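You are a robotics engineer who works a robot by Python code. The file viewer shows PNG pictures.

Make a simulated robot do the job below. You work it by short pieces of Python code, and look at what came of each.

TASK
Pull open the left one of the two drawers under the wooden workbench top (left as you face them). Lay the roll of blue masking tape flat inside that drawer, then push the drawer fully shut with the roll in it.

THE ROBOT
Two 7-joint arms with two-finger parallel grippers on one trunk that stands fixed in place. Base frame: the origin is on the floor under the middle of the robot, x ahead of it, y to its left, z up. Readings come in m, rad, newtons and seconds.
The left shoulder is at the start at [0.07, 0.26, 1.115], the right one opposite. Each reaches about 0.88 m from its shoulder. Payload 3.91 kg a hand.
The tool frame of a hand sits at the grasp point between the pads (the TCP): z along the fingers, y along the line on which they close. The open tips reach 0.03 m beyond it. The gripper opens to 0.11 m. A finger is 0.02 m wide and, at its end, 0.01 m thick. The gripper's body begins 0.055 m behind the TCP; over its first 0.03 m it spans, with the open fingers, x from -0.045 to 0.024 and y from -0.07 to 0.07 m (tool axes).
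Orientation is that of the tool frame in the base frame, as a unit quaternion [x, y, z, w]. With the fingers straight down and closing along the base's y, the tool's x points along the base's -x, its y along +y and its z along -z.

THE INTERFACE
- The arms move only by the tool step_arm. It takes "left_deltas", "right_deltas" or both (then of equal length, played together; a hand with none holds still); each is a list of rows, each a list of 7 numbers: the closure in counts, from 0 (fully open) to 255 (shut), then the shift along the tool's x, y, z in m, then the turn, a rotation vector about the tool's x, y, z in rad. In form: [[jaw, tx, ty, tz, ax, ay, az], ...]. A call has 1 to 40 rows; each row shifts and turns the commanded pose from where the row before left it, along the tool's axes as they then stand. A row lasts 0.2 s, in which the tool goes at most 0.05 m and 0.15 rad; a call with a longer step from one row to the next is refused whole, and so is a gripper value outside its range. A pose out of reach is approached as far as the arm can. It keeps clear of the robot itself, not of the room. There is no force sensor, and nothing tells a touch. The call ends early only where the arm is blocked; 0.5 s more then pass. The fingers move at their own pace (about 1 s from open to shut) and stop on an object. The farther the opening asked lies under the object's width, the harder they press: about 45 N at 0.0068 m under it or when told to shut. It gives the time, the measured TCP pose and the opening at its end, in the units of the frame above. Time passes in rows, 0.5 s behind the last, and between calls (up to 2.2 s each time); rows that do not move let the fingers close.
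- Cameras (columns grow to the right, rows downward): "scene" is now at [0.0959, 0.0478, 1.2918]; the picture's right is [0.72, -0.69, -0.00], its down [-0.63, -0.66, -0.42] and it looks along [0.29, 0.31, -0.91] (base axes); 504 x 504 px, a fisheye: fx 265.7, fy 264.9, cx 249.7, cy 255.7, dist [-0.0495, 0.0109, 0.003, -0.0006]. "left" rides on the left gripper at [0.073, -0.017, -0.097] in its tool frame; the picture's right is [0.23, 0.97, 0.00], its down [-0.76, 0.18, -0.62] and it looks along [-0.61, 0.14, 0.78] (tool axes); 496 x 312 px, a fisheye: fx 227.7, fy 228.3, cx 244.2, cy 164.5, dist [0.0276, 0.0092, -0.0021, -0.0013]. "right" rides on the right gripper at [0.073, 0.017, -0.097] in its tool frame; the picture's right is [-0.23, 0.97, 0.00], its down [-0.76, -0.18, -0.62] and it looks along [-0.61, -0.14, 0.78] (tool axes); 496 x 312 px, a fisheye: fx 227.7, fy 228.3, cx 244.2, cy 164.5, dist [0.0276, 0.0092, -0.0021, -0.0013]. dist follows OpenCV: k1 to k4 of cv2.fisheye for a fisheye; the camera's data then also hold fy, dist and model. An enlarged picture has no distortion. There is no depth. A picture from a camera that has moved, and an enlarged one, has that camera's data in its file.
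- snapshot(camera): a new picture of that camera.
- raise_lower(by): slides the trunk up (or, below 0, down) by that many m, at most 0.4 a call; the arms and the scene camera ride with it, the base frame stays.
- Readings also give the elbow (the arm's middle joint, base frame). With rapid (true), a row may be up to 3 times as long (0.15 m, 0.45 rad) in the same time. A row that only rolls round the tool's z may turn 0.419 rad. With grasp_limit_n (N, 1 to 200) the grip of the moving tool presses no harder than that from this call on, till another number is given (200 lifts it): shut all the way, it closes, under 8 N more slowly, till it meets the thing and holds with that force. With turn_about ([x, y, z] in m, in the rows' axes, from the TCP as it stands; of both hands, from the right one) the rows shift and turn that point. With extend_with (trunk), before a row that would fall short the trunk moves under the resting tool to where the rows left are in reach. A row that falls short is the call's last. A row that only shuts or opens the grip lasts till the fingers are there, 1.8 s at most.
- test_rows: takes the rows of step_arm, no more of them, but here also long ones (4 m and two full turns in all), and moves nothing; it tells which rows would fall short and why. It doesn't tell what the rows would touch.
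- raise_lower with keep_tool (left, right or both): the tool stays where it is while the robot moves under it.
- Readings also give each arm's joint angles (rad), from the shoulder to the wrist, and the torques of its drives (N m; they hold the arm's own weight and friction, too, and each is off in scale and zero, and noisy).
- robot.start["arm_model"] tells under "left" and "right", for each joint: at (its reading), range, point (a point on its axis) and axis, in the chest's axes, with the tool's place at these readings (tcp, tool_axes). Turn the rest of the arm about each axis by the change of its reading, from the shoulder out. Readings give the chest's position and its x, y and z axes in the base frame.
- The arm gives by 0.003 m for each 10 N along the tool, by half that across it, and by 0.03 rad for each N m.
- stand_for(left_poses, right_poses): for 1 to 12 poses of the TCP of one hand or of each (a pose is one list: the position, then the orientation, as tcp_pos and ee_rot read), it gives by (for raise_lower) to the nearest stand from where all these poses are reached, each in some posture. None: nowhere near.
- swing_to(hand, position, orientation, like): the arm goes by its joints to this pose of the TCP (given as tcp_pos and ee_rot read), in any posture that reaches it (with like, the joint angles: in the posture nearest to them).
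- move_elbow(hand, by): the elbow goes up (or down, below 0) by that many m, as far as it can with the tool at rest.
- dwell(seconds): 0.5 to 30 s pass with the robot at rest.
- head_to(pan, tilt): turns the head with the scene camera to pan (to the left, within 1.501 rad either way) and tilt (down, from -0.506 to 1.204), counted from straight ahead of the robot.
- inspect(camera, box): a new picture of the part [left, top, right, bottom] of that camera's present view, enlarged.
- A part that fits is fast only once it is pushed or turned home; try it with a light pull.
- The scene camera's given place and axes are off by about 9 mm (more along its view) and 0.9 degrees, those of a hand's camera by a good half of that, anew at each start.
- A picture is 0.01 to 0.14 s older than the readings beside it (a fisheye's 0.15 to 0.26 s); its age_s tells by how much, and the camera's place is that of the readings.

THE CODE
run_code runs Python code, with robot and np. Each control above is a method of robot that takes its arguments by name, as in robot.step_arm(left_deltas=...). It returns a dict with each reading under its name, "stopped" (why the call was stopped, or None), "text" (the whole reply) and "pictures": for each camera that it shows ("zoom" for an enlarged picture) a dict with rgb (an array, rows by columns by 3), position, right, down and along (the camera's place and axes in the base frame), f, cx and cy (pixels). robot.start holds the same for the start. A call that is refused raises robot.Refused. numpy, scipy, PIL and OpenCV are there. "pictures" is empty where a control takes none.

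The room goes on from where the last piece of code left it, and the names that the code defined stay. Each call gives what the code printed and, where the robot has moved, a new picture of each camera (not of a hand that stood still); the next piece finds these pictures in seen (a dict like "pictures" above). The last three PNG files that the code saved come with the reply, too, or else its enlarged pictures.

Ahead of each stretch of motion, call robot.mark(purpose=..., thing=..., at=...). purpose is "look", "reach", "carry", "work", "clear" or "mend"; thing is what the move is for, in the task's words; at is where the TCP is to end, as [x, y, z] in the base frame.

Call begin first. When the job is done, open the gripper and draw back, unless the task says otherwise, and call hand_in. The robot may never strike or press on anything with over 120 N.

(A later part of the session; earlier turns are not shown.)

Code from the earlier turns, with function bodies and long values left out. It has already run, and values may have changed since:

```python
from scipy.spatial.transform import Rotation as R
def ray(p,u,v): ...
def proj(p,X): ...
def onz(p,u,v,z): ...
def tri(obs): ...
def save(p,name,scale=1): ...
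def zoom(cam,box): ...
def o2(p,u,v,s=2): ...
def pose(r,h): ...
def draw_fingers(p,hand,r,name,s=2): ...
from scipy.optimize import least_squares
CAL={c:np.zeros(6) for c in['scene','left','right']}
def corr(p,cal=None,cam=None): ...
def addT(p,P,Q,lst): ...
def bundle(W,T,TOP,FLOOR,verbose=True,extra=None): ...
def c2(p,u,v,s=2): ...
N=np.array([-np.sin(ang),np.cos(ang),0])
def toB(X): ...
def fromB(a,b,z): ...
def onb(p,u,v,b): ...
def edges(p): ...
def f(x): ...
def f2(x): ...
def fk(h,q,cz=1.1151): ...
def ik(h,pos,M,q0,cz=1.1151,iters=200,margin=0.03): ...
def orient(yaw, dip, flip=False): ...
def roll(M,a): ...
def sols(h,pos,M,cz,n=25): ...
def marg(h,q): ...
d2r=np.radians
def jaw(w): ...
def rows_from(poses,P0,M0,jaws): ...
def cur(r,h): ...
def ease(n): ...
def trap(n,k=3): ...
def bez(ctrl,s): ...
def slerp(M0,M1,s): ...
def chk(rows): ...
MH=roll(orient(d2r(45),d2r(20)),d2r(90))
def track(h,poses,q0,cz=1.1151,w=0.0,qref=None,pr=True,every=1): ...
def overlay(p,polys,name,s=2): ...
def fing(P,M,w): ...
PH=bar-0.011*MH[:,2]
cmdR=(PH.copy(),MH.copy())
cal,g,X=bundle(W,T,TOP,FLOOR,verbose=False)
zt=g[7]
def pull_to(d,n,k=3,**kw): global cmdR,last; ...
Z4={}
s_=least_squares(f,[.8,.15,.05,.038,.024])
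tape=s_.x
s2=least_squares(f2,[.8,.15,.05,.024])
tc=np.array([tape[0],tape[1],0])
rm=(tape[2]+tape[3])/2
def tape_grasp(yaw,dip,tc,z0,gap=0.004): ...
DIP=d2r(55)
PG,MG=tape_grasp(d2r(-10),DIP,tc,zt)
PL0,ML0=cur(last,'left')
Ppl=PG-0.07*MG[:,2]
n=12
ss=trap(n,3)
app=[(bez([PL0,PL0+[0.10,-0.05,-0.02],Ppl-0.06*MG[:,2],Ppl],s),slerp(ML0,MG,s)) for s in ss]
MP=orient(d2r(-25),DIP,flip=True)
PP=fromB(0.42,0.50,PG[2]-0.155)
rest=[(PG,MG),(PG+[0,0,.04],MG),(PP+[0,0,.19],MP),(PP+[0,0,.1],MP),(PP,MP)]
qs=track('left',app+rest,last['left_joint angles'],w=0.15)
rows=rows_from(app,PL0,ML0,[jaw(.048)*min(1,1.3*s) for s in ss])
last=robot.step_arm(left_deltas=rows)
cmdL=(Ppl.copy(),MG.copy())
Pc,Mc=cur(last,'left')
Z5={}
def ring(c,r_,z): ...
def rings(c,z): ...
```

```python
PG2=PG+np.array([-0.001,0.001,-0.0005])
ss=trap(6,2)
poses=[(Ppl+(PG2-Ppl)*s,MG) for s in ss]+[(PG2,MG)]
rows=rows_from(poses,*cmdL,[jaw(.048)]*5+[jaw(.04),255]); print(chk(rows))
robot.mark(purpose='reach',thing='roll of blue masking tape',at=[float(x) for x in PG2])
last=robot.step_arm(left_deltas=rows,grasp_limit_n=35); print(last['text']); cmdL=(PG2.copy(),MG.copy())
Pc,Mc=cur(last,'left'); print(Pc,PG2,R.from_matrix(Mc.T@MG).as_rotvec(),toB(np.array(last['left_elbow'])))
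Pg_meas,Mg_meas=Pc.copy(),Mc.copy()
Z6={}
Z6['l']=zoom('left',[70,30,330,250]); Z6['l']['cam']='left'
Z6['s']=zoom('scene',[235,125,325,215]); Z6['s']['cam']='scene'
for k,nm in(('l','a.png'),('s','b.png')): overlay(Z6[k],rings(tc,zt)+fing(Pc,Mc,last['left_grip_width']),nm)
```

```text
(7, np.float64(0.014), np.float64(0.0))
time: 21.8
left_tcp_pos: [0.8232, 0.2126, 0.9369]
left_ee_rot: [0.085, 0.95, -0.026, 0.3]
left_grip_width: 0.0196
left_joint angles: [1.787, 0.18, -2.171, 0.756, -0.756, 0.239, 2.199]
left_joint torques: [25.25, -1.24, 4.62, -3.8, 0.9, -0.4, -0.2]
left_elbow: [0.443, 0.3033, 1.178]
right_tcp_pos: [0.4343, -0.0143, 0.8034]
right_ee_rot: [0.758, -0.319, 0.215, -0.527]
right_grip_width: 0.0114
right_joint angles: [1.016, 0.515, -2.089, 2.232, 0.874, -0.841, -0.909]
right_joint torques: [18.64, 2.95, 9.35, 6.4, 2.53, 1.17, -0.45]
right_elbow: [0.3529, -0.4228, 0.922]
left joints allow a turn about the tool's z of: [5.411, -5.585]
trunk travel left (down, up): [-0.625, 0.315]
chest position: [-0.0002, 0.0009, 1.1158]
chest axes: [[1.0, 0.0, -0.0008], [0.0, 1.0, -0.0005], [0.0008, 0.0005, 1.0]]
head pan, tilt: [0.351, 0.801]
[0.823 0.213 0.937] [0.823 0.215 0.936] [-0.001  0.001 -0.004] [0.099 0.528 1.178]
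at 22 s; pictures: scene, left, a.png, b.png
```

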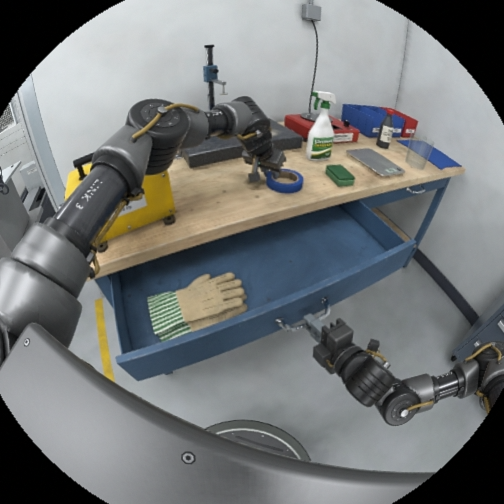

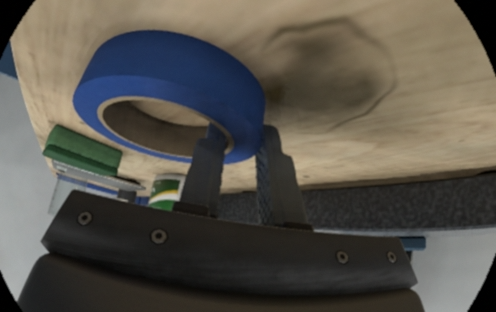

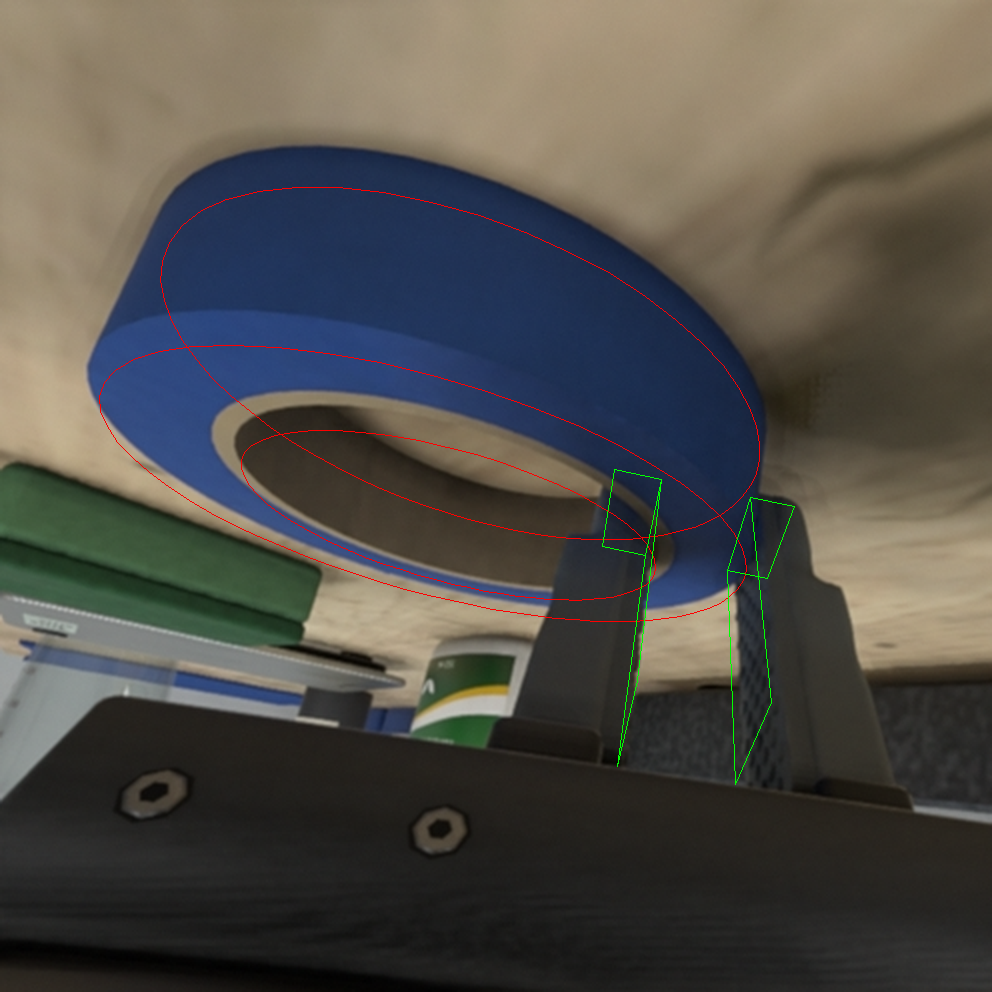

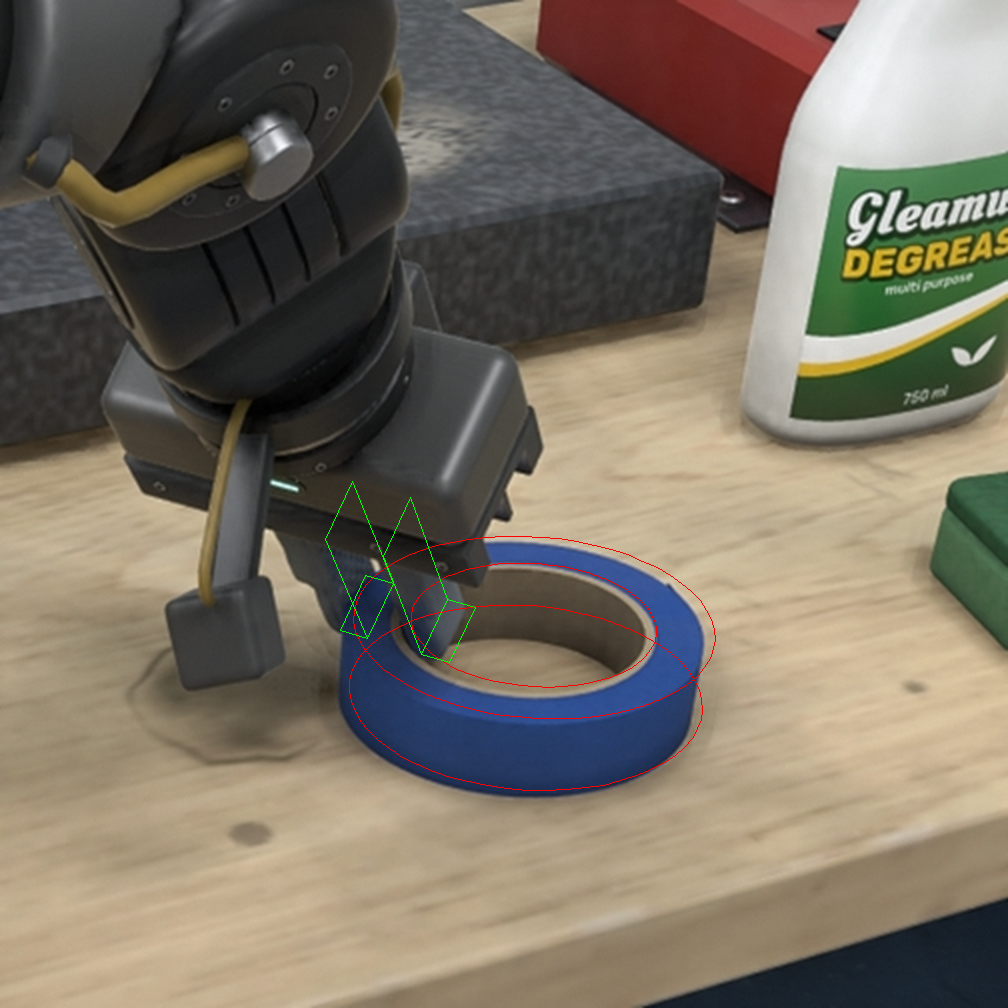

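```python
def path(ctrls,n,k=3):
    # piecewise bezier, resampled by arc length
    pts=np.vstack([[bez(c,s) for s in np.linspace(0,1,60)] for c in ctrls])
    d=np.r_[0,np.cumsum(np.linalg.norm(np.diff(pts,axis=0),axis=1))]; d+=np.arange(len(d))*1e-9
    ss=trap(n,k); return [np.array([np.interp(s*d[-1],d,pts[:,i]) for i in range(3)]) for s in ss],ss
Pab=fromB(0.42,0.502,0.925)
A=PG2; up=np.array([0,0,1.])
Pm=fromB(0.426,0.60,0.985)
pp,ss=path([[A,A+0.05*up,fromB(.431,.70,.985),Pm],[Pm,fromB(.422,.53,.985),Pab+0.05*up,Pab]],14,3)
poses=[(p,slerp(MG,MP,np.clip((s-0.12)/0.75,0,1))) for p,s in zip(pp,ss)]
for p,_ in poses: print(toB(p),end=' ')
rows=rows_from(poses,*cmdL,[255]*len(poses)); print(chk(rows))
t=robot.test_rows(left_deltas=rows)['text']; print(t)
if 'every row' in t:
    robot.mark(purpose='carry',thing='roll of blue masking tape',at=[float(x) for x in PP])
    last=robot.step_arm(left_deltas=rows); print(last['text']); cmdL=(Pab.copy(),MP.copy())
    Pc,Mc=cur(last,'left'); print(toB(Pc),toB(Pab),R.from_matrix(Mc.T@MP).as_rotvec(),toB(np.array(last['left_elbow'])))
    Z7={}
    Z7['l']=zoom('left',[70,30,330,250]); Z7['l']['cam']='left'
    Z7['s']=zoom('scene',[215,130,365,280]); Z7['s']['cam']='scene'
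    save(Z7['l'],'a.png',2); save(Z7['s'],'b.png',2)
```

```text
[0.43  0.733 0.945] [0.43 0.73 0.96] [0.43  0.712 0.977] [0.43  0.688 0.983] [0.429 0.663 0.984] [0.428 0.639 0.985] [0.427 0.614 0.985] [0.425 0.59  0.985] [0.424 0.565 0.984] [0.422 0.541 0.98 ] [0.421 0.519 0.97 ] [0.42  0.505 0.949] [0.42  0.502 0.933] [0.42  0.502 0.925] (14, np.float64(0.0247), np.float64(0.0291))
every row is in reach
time: 25.1
left_tcp_pos: [0.6526, 0.0575, 0.9243]
left_ee_rot: [0.206, 0.931, -0.066, 0.295]
left_grip_width: 0.0196
left_joint angles: [1.878, 0.253, -1.986, 1.625, -0.855, -0.218, 2.505]
left_joint torques: [21.49, -0.65, 8.44, -2.31, 0.69, -0.6, -0.18]
left_elbow: [0.43, 0.3297, 1.2159]
right_tcp_pos: [0.4343, -0.0144, 0.8034]
right_ee_rot: [0.757, -0.32, 0.214, -0.528]
right_grip_width: 0.0114
right_joint angles: [1.016, 0.515, -2.089, 2.231, 0.873, -0.838, -0.906]
right_joint torques: [19.28, 3.1, 9.05, 6.49, 2.42, 1.25, -0.48]
right_elbow: [0.3531, -0.4232, 0.923]
left joints allow a turn about the tool's z of: [5.76, -0.698]
trunk travel left (down, up): [-0.625, 0.315]
chest position: [0.0004, 0.0006, 1.1169]
chest axes: [[1.0, 0.0, -0.0007], [0.0, 1.0, -0.0004], [0.0007, 0.0004, 1.0]]
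head pan, tilt: [0.351, 0.801]
[0.421 0.502 0.924] [0.42  0.502 0.925] [-0.001  0.003  0.001] [0.071 0.537 1.216]
at 25 s; pictures: scene, left, a.png, b.png
```

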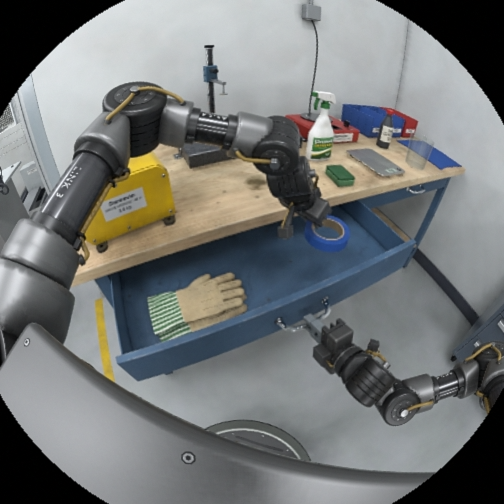

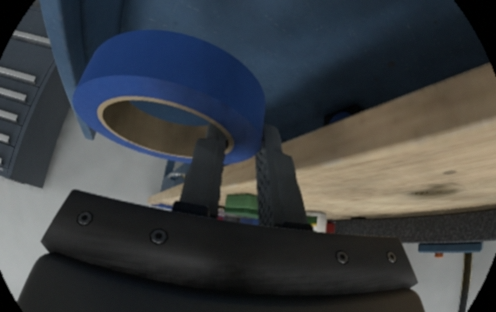

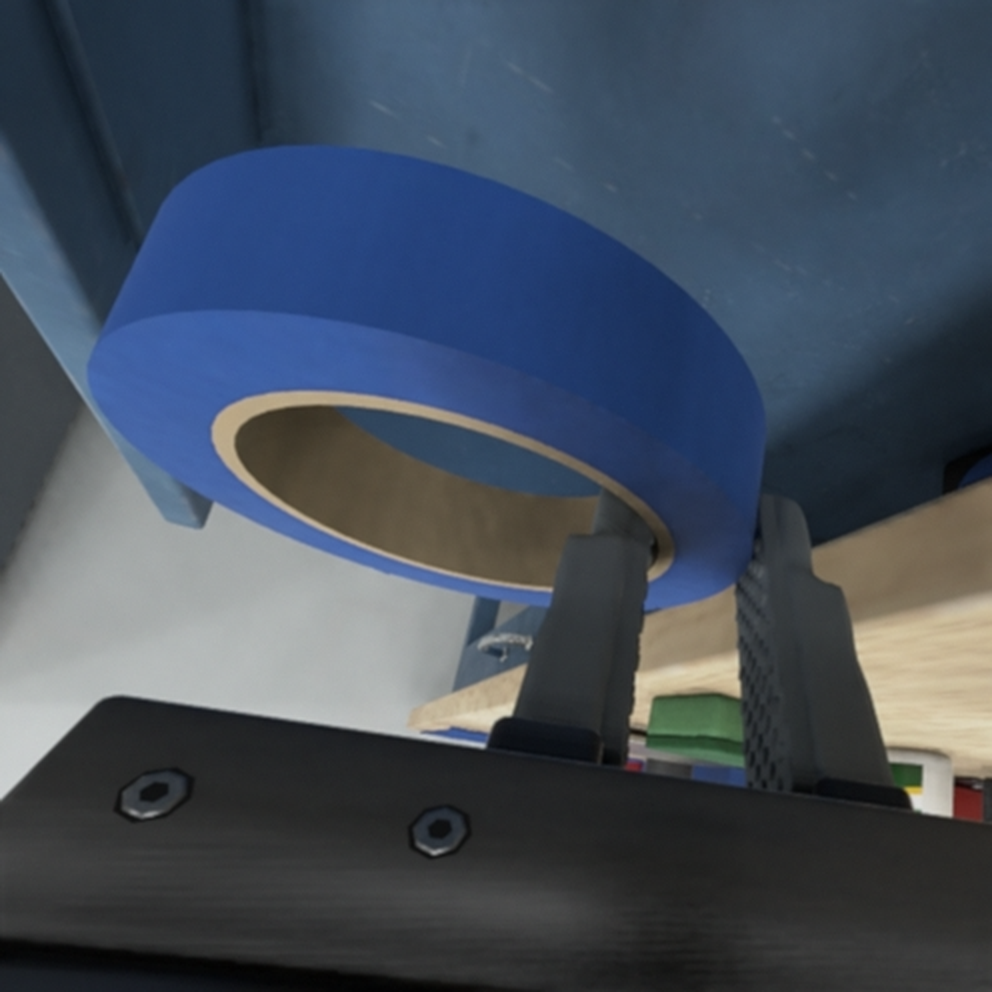

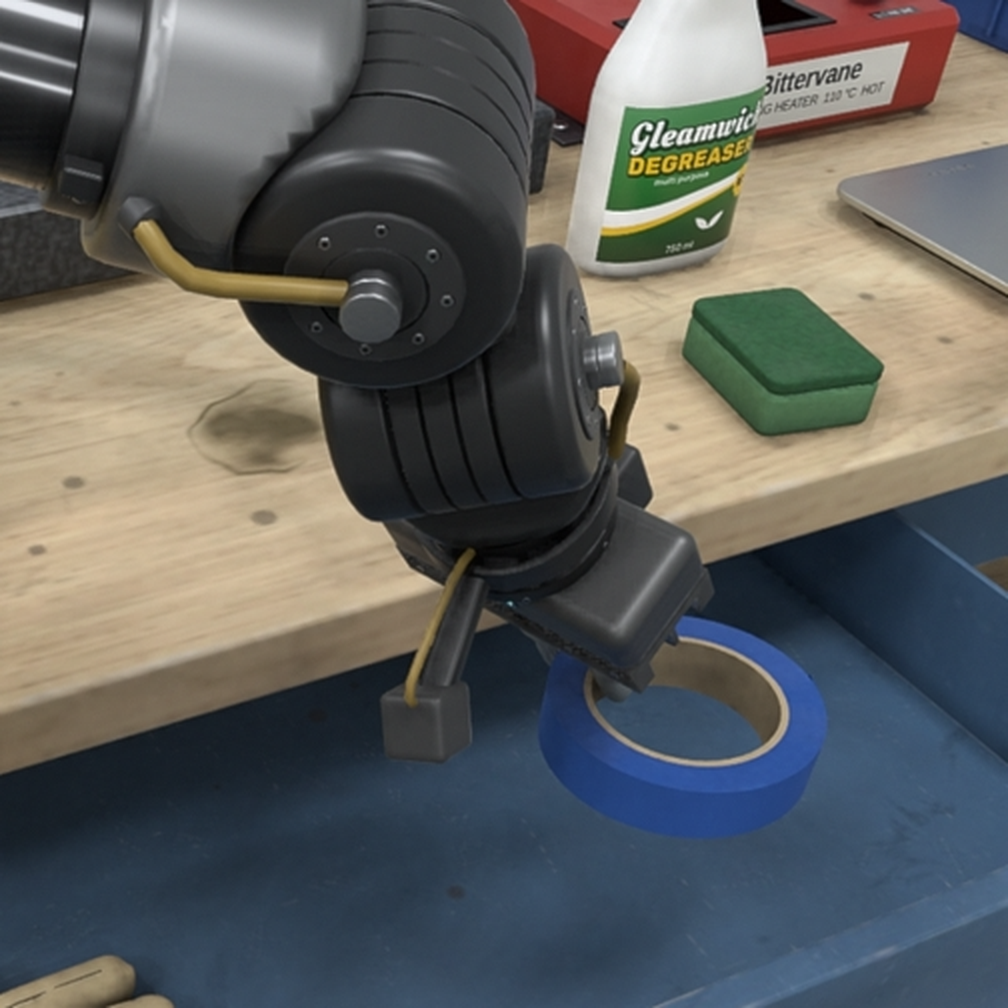

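```python
l7,s7=Z7['l'],Z7['s']
Y,e=tri([c2(l7,472,136),c2(s7,456,892)]); print('spot',toB(Y).round(4),e)
print('inner wall seam',[toB(onz(*c2(l7,u,v),0.748)).round(4) for u,v in[(247,10),(260,135)]])
print('panel top',[toB(onz(*c2(l7,u,v),0.857)).round(4) for u,v in[(5,140),(100,330),(5,280),(80,390)]])
print('bench edge',[toB(onz(*c2(l7,u,v),zt)).round(4) for u,v in[(985,580),(850,625),(650,675)]])
# tape centre in the tool frame, from the picture at the grasp
l6=Z6['l']
to=[(88,370),(110,332),(160,314),(230,310),(330,320),(430,345),(530,385),(620,435),(700,500),(745,560),(700,600),(520,605),(400,578),(250,515),(150,450)]
bo=[(180,185),(230,157),(310,146),(400,156),(500,188),(600,240),(690,305),(750,372)]
def f3(x):
    cx,cy,z=x; out=[]
    for lst,zz in[(to,z+tape[4]),(bo,z)]:
        for u,v in lst:
            q=c2(l6,u,v); RR=np.array([proj(q[0],p) for p in [np.array([cx+tape[2]*np.cos(t),cy+tape[2]*np.sin(t),zz]) for t in np.linspace(0,2*np.pi,720)]])
            out.append(np.linalg.norm(RR-np.array(q[1:]),axis=1).min())
    return out
s3=least_squares(f3,[tc[0]-.004,tc[1],zt],x_scale=.001,diff_step=1e-4); print(s3.x.round(4),np.round(s3.fun,1))
ct=Mg_meas.T@(np.array(s3.x)-Pg_meas); print('tool',ct,'now',toB(Pc+Mc@ct))
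z=zoom('left',[300,70,390,140]); z['cam']='left'; Z7['b']=z; save(np.clip(z['rgb']*1.8,0,255).astype(np.uint8),'a.png',1.5)
z=zoom('left',[90,0,330,120]); z['cam']='left'; Z7['f']=z; save(np.clip(z['rgb']*1.6,0,255).astype(np.uint8),'b.png',2)
z=zoom('scene',[250,235,330,305]); z['cam']='scene'; Z7['sf']=z; save(np.clip(z['rgb']*1.6,0,255).astype(np.uint8),'c.png',2)
```

```text
spot [0.337 0.437 0.904] [0.0259, 0.0259]
inner wall seam [array([0.523, 0.372, 0.748]), array([0.572, 0.372, 0.748])]
panel top [array([0.474, 0.367, 0.857]), array([0.543, 0.366, 0.857]), array([0.533, 0.349, 0.857]), array([0.594, 0.349, 0.857])]
bench edge [array([0.41 , 0.57 , 0.902]), array([0.464, 0.579, 0.902]), array([0.618, 0.584, 0.902])]
[0.823 0.165 0.9  ] [2.2 0.3 0.8 0.5 0.9 0.5 3.1 6.1 8.8 0.5 1.1 1.1 0.6 2.8 4.8 0.7 1.4 2.6 2.8 1.5 0.3 1.  3.6]
tool [ 0.014 -0.047  0.035] now [0.445 0.461 0.888]
at 25 s; pictures: a.png, b.png, c.png
```

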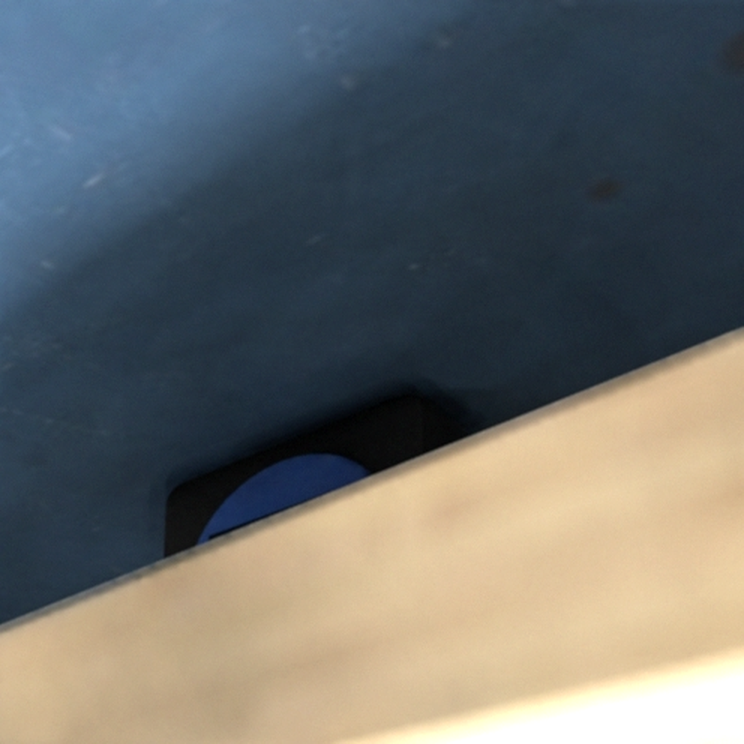

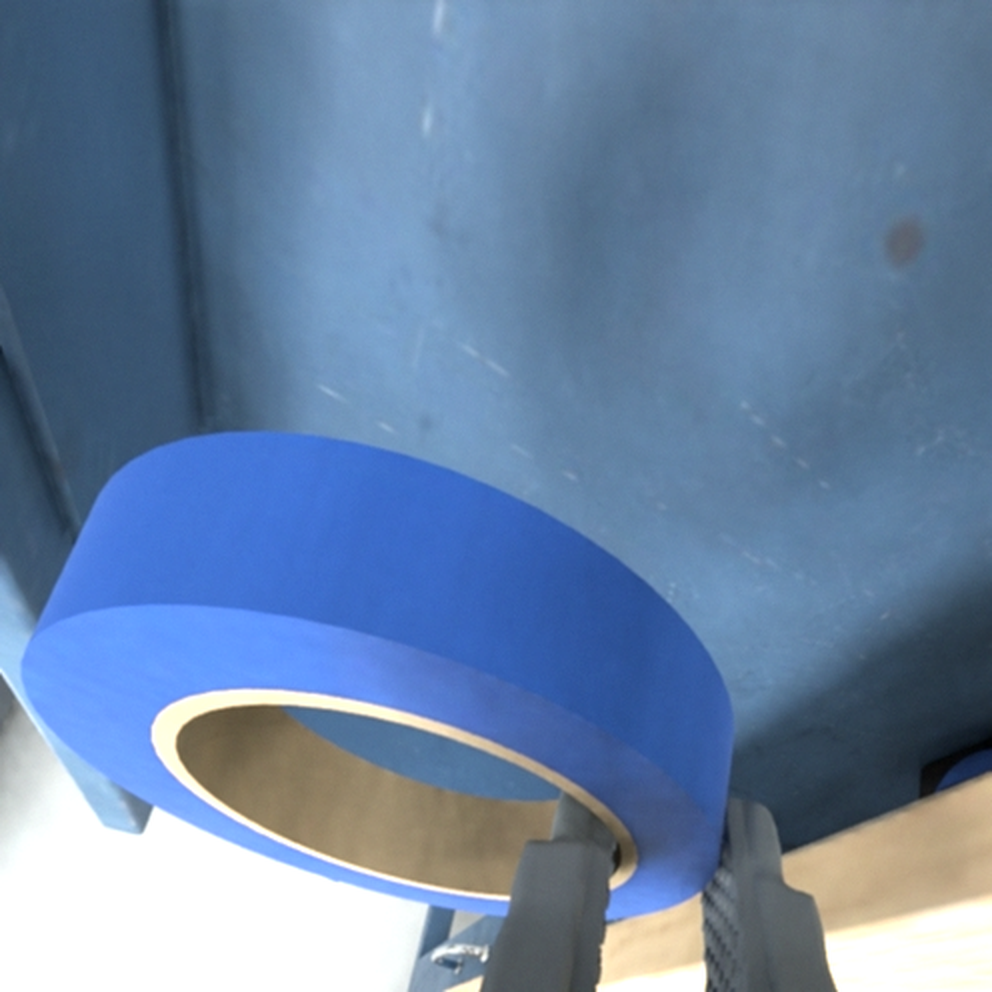

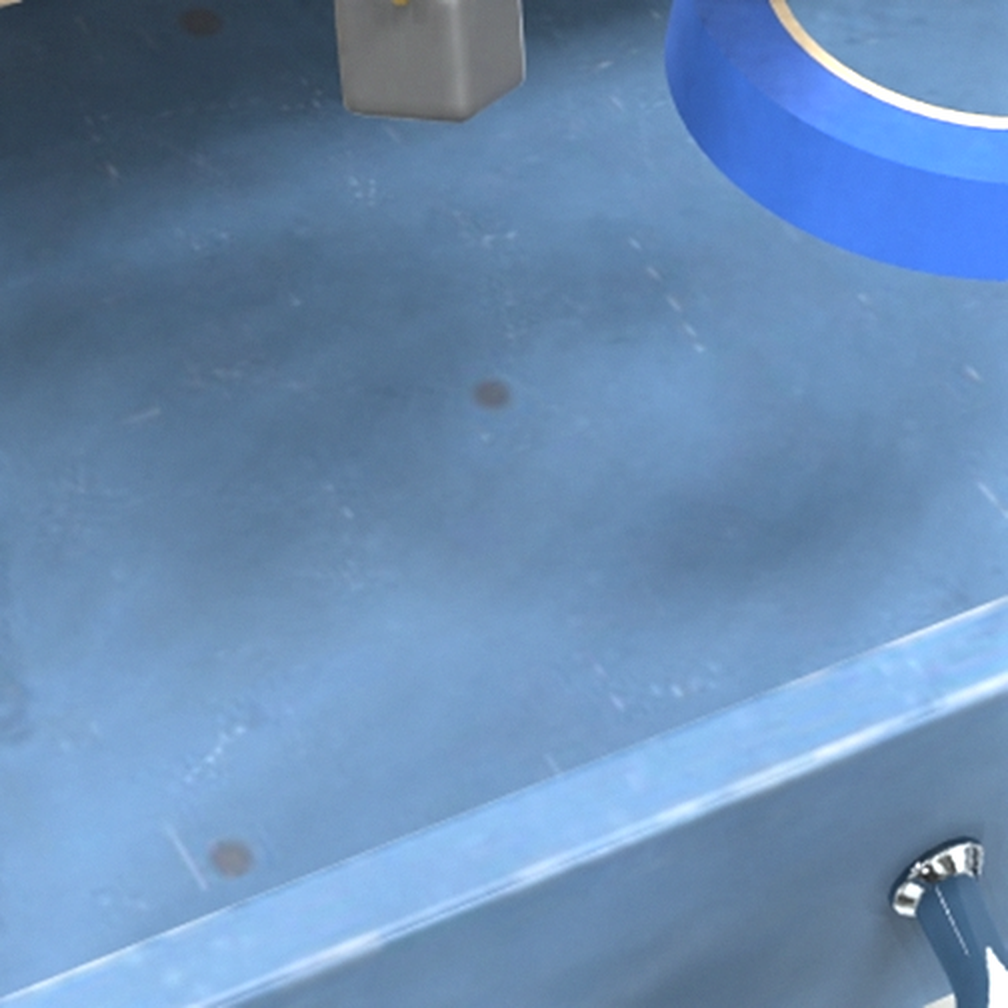

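```python
lf,sf=Z7['f'],Z7['sf']
for a,b in[((904,241),(491,394)),((824,484),(635,243)),((779,441),(672,303)),((746,405),(699,348)),((570,475),(972,373))]:
    Y,e=tri([c2(lf,*a),c2(sf,*b)]); print(toB(Y).round(4),e)
zb=Z7['b']
print('lower edge',[toB(onz(*c2(zb,u,v,1.5),0.862)).round(4) for u,v in[(5,622),(400,462),(740,327)]])
print('upper edge',[toB(onz(*c2(zb,u,v,1.5),0.901)).round(4) for u,v in[(450,712),(740,655)]])
print('thing',[toB(onz(*c2(zb,u,v,1.5),0.748)).round(3) for u,v in[(170,490),(415,393)]])
```

```text
[0.399 0.53  0.75 ] [0.0, 0.0]
[0.459 0.56  0.749] [0.0, 0.0]
[0.456 0.538 0.75 ] [0.0002, 0.0002]
[0.454 0.523 0.748] [0.0, 0.0]
[0.508 0.487 0.75 ] [0.0001, 0.0001]
lower edge [array([0.473, 0.591, 0.862]), array([0.406, 0.591, 0.862]), array([0.371, 0.591, 0.862])]
upper edge [array([0.394, 0.579, 0.901]), array([0.37 , 0.581, 0.901])]
thing [array([0.56 , 0.728, 0.748]), array([0.491, 0.733, 0.748])]
at 25 s; pictures: none, as the robot has not moved
```

```python
PP=fromB(0.42,0.498,0.7848)
fr=np.cumsum([.010,.020,.025,.025,.022,.017,.011,.007,.003]); fr/=fr[-1]
poses=[(np.r_[(Pab+(PP-Pab)*min(1,s*2.5))[:2],Pab[2]+(PP[2]-Pab[2])*s],MP) for s in fr]
rows=rows_from(poses,*cmdL,[255]*len(poses)); print(chk(rows))
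t=robot.test_rows(left_deltas=rows)['text']; print(t)
if 'every row' in t:
    robot.mark(purpose='carry',thing='roll of blue masking tape',at=[float(x) for x in PP])
    last=robot.step_arm(left_deltas=rows); print(last['text']); cmdL=(PP.copy(),MP.copy())
    Pc,Mc=cur(last,'left'); print(toB(Pc).round(4),toB(PP),R.from_matrix(Mc.T@MP).as_rotvec(),toB(np.array(last['left_elbow'])))
    Z8={}
    Z8['l']=zoom('left',[70,30,330,250]); Z8['l']['cam']='left'
    Z8['s']=zoom('scene',[245,200,355,310]); Z8['s']['cam']='scene'
    save(np.clip(Z8['l']['rgb']*1.3,0,255).astype(np.uint8),'a.png',2); save(Z8['s'],'b.png',2)
```

```text
(9, np.float64(0.0251), np.float64(0.0))
every row is in reach
time: 27.4
left_tcp_pos: [0.6486, 0.0552, 0.7842]
left_ee_rot: [0.206, 0.931, -0.066, 0.295]
left_grip_width: 0.0196
left_joint angles: [1.649, 0.206, -2.133, 1.532, -0.628, -0.379, 2.407]
left_joint torques: [22.61, -0.43, 8.5, -1.02, 0.84, -0.45, -0.2]
left_elbow: [0.4464, 0.3085, 1.1268]
right_tcp_pos: [0.4343, -0.0145, 0.8034]
right_ee_rot: [0.757, -0.32, 0.214, -0.528]
right_grip_width: 0.0114
right_joint angles: [1.018, 0.517, -2.086, 2.236, 0.873, -0.843, -0.909]
right_joint torques: [19.34, 3.17, 9.29, 6.3, 2.32, 1.13, -0.36]
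right_elbow: [0.3523, -0.4247, 0.9206]
left joints allow a turn about the tool's z of: [5.585, -2.967]
trunk travel left (down, up): [-0.625, 0.315]
chest position: [0.0, -0.0005, 1.1144]
chest axes: [[1.0, 0.0, -0.001], [0.0, 1.0, -0.0005], [0.001, 0.0005, 1.0]]
head pan, tilt: [0.351, 0.801]
[0.42  0.498 0.784] [0.42  0.498 0.785] [-0.001  0.003  0.001] [0.098 0.534 1.127]
at 27 s; pictures: scene, left, a.png, b.png
```

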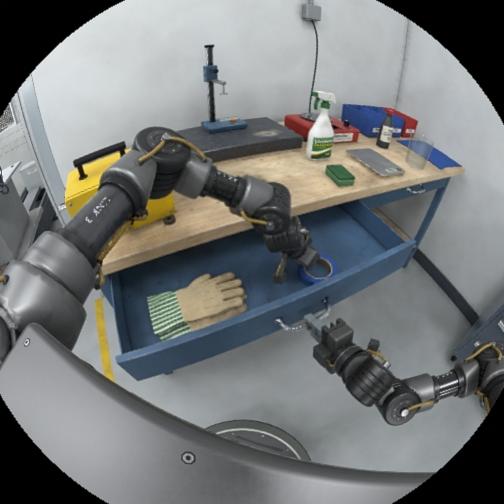

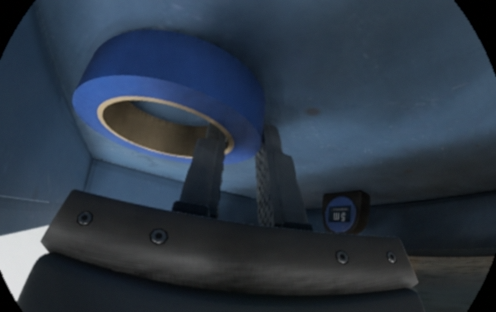

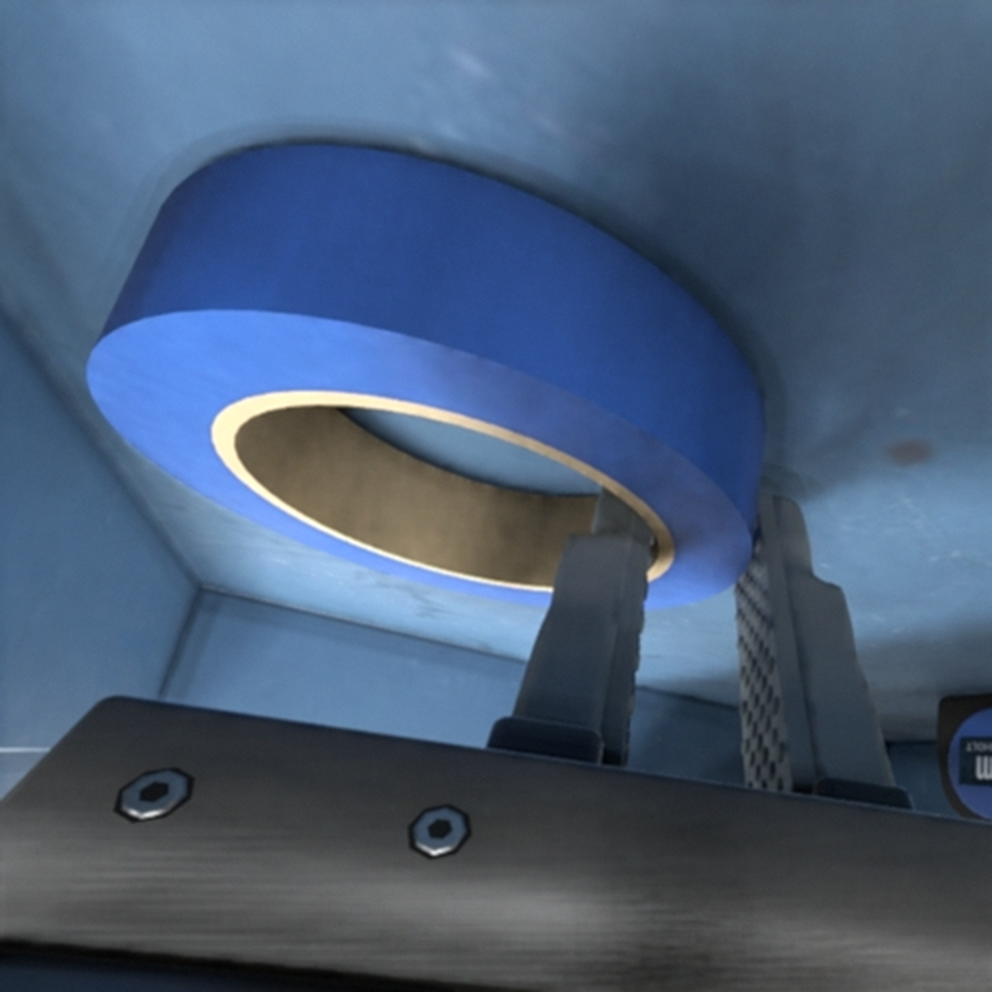

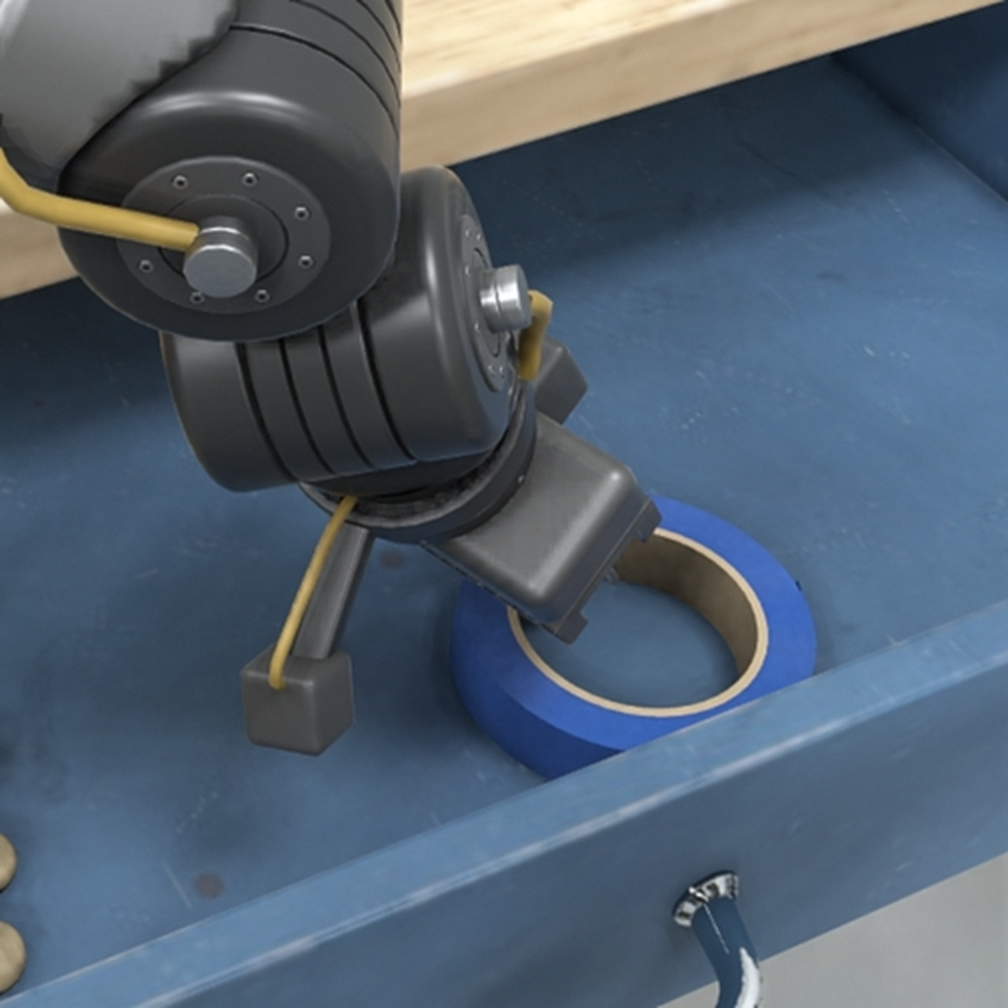

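```python
Y,e=tri([c2(Z8['l'],910,452),c2(lf,904,241),c2(sf,491,394)]); print('floor',toB(Y).round(4),e,'roll bottom',(Pc+Mc@ct)[2].round(4))
gap=(Pc+Mc@ct)[2]-Y[2]; print(gap)
if abs(gap)<0.004:
    Pend=fromB(0.36,0.47,1.02)
    pp,ss=path([[PP,PP+[0,0,.12],PP+[0,0,.19],Pend]],10,3)
    poses=[(PP,MP)]+[(p,MP) for p in pp]
    print([toB(p) for p,_ in poses])
    rows=rows_from(poses,*cmdL,[jaw(0.044)]*len(poses)); print(chk(rows))
    t=robot.test_rows(left_deltas=rows)['text']; print(t)
    if 'every row' in t:
        robot.mark(purpose='clear',thing='roll of blue masking tape',at=[float(x) for x in Pend])
        last=robot.step_arm(left_deltas=rows); print(last['text']); cmdL=(Pend.copy(),MP.copy())
        Z9={}
        Z9['s']=zoom('scene',[255,210,365,320]); Z9['s']['cam']='scene'; save(Z9['s'],'b.png',2)
        Z9['l']=zoom('left',[110,0,330,160]); Z9['l']['cam']='left'; save(Z9['l'],'a.png',2)
```

```text
floor [0.401 0.531 0.746] [0.0013, 0.0005, 0.0012] roll bottom 0.7477
0.0017709652348461002
[array([0.42 , 0.498, 0.785]), array([0.42 , 0.498, 0.795]), array([0.42 , 0.498, 0.817]), array([0.42 , 0.498, 0.849]), array([0.418, 0.497, 0.881]), array([0.415, 0.496, 0.912]), array([0.409, 0.493, 0.944]), array([0.399, 0.488, 0.973]), array([0.382, 0.48 , 0.999]), array([0.368, 0.474, 1.014]), array([0.36, 0.47, 1.02])]
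(11, np.float64(0.032), np.float64(0.0))
every row is in reach
time: 31.0
left_tcp_pos: [0.5857, 0.0758, 1.0229]
left_ee_rot: [0.206, 0.931, -0.067, 0.294]
left_grip_width: 0.0437
left_joint angles: [2.115, 0.344, -1.908, 1.901, -1.002, -0.12, 2.714]
left_joint torques: [17.75, -1.01, 7.57, -3.46, 0.27, -0.67, -0.22]
left_elbow: [0.3888, 0.3605, 1.2964]
right_tcp_pos: [0.4342, -0.0145, 0.8034]
right_ee_rot: [0.757, -0.319, 0.214, -0.529]
right_grip_width: 0.0114
right_joint angles: [1.019, 0.517, -2.087, 2.238, 0.871, -0.843, -0.908]
right_joint torques: [19.0, 3.13, 9.26, 6.42, 2.39, 1.3, -0.42]
right_elbow: [0.3531, -0.4217, 0.9191]
left joints allow a turn about the tool's z of: [5.934, -0.349]
trunk travel left (down, up): [-0.625, 0.315]
chest position: [-0.0004, -0.0006, 1.1139]
chest axes: [[1.0, 0.0001, -0.0006], [-0.0001, 1.0, -0.0004], [0.0006, 0.0004, 1.0]]
head pan, tilt: [0.351, 0.801]
at 31 s; pictures: scene, left, b.png, a.png
```

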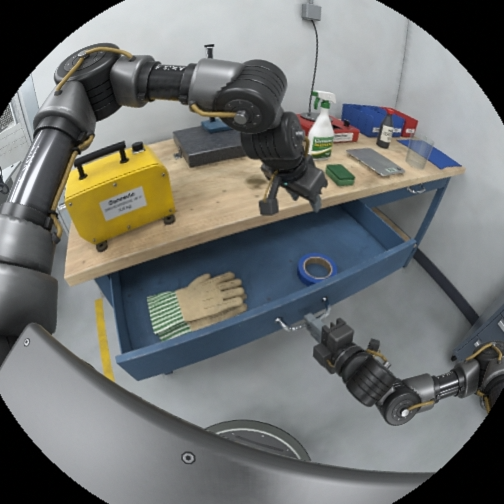

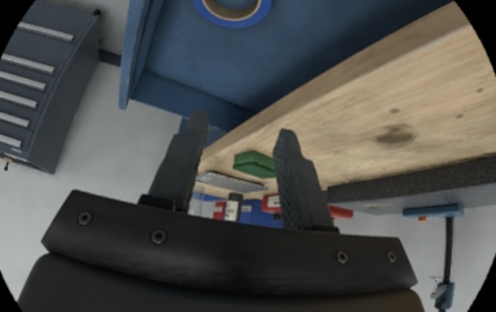

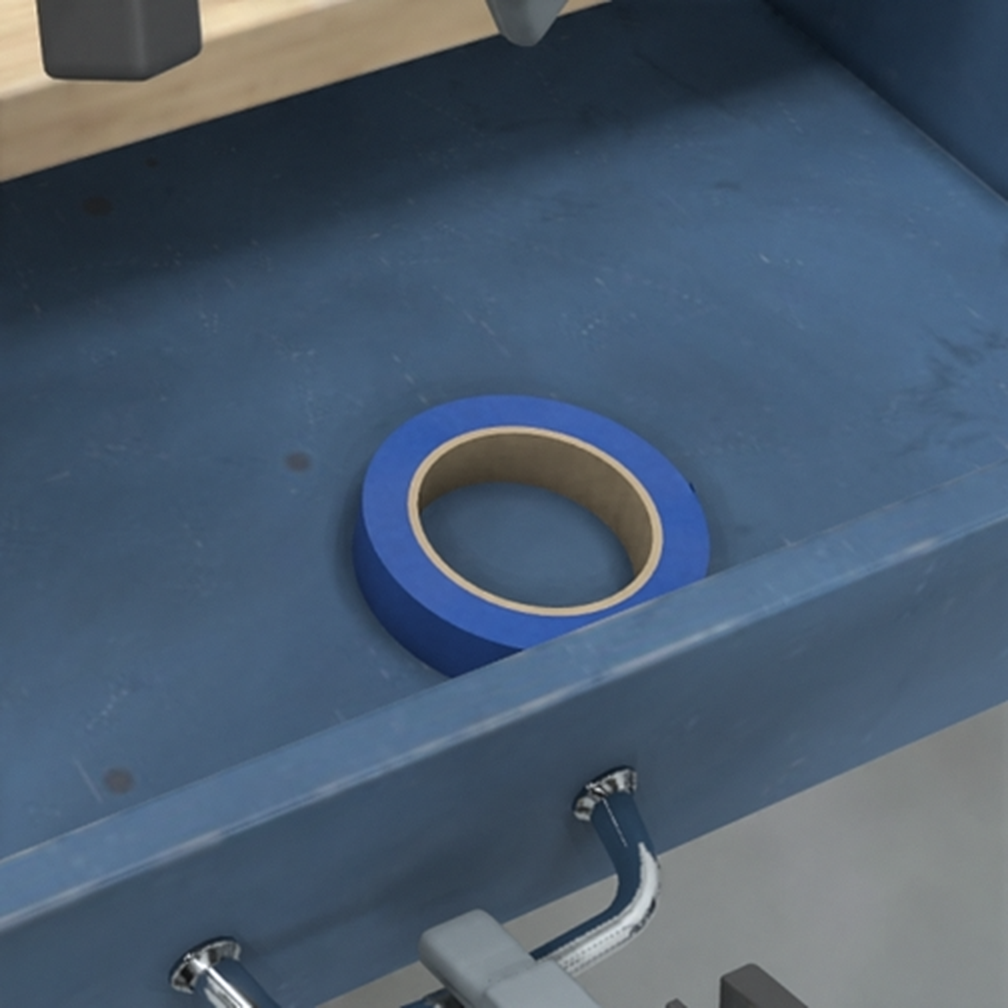

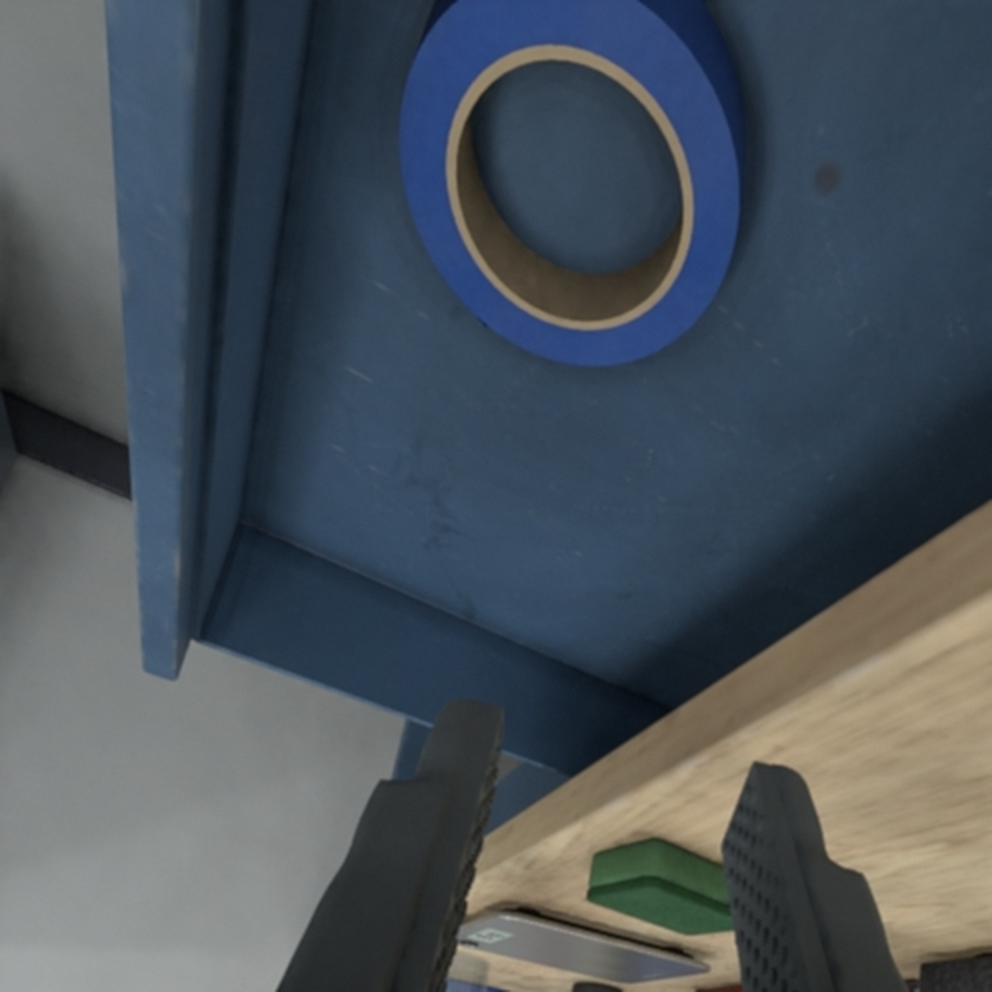

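```python
st=np.array([.006,.012,.018,.024,.026,.026,.026,.026,.026,.026,.022,.018,.014,.010,.007,.004,.002]); fr=np.cumsum(st)/st.sum()
Pa=cmdR[0]; Pb=PH+0.003*N
poses=[(Pa+(Pb-Pa)*s,MH) for s in fr]
rows=rows_from(poses,*cmdR,[255]*len(poses)); print(chk(rows))
t=robot.test_rows(right_deltas=rows)['text']; print(t)
if 'every row' in t:
    robot.mark(purpose='work',thing='left drawer',at=[float(x) for x in Pb])
    last=robot.step_arm(right_deltas=rows); print(last['text']); cmdR=(Pb.copy(),MH.copy())
    Pc,Mc=cur(last,'right'); print(toB(Pc)*1000,toB(Pb)*1000,R.from_matrix(Mc.T@MH).as_rotvec())
    ZA={}
    ZA['r']=zoom('right',[160,60,320,220]); save(ZA['r'],'a.png',1.5)
    ZA['s']=zoom('scene',[55,170,265,380]); ZA['s']['cam']='scene'; save(ZA['s'],'b.png',2)
    ZA['s2']=zoom('scene',[310,175,390,245]); ZA['s2']['cam']='scene'; save(ZA['s2'],'c.png',2)
```

```text
(17, np.float64(0.026), np.float64(0.0))
every row is in reach
time: 34.7
left_tcp_pos: [0.5858, 0.0748, 1.0231]
left_ee_rot: [0.206, 0.931, -0.066, 0.295]
left_grip_width: 0.0437
left_joint angles: [2.115, 0.344, -1.908, 1.901, -1.002, -0.119, 2.714]
left_joint torques: [18.08, -0.64, 7.24, -3.02, 0.33, -0.49, -0.26]
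left_elbow: [0.3875, 0.3616, 1.2937]
right_tcp_pos: [0.6398, 0.1902, 0.8037]
right_ee_rot: [0.755, -0.316, 0.214, -0.533]
right_grip_width: 0.0114
right_joint angles: [1.218, -0.047, -1.84, 1.21, 0.091, -0.513, -0.073]
right_joint torques: [28.12, -3.98, 11.7, 2.41, 3.81, 0.11, -0.43]
right_elbow: [0.4191, -0.2118, 0.975]
right joints allow a turn about the tool's z of: [2.618, -3.665]
trunk travel left (down, up): [-0.625, 0.315]
chest position: [0.0003, -0.0, 1.113]
chest axes: [[1.0, -0.0004, -0.0007], [0.0004, 1.0, 0.0002], [0.0007, -0.0002, 1.0]]
head pan, tilt: [0.351, 0.801]
[317.915 586.899 803.7  ] [319.    590.663 804.762] [-0.002  0.007 -0.012]
at 35 s; pictures: scene, right, a.png, b.png, c.png
```

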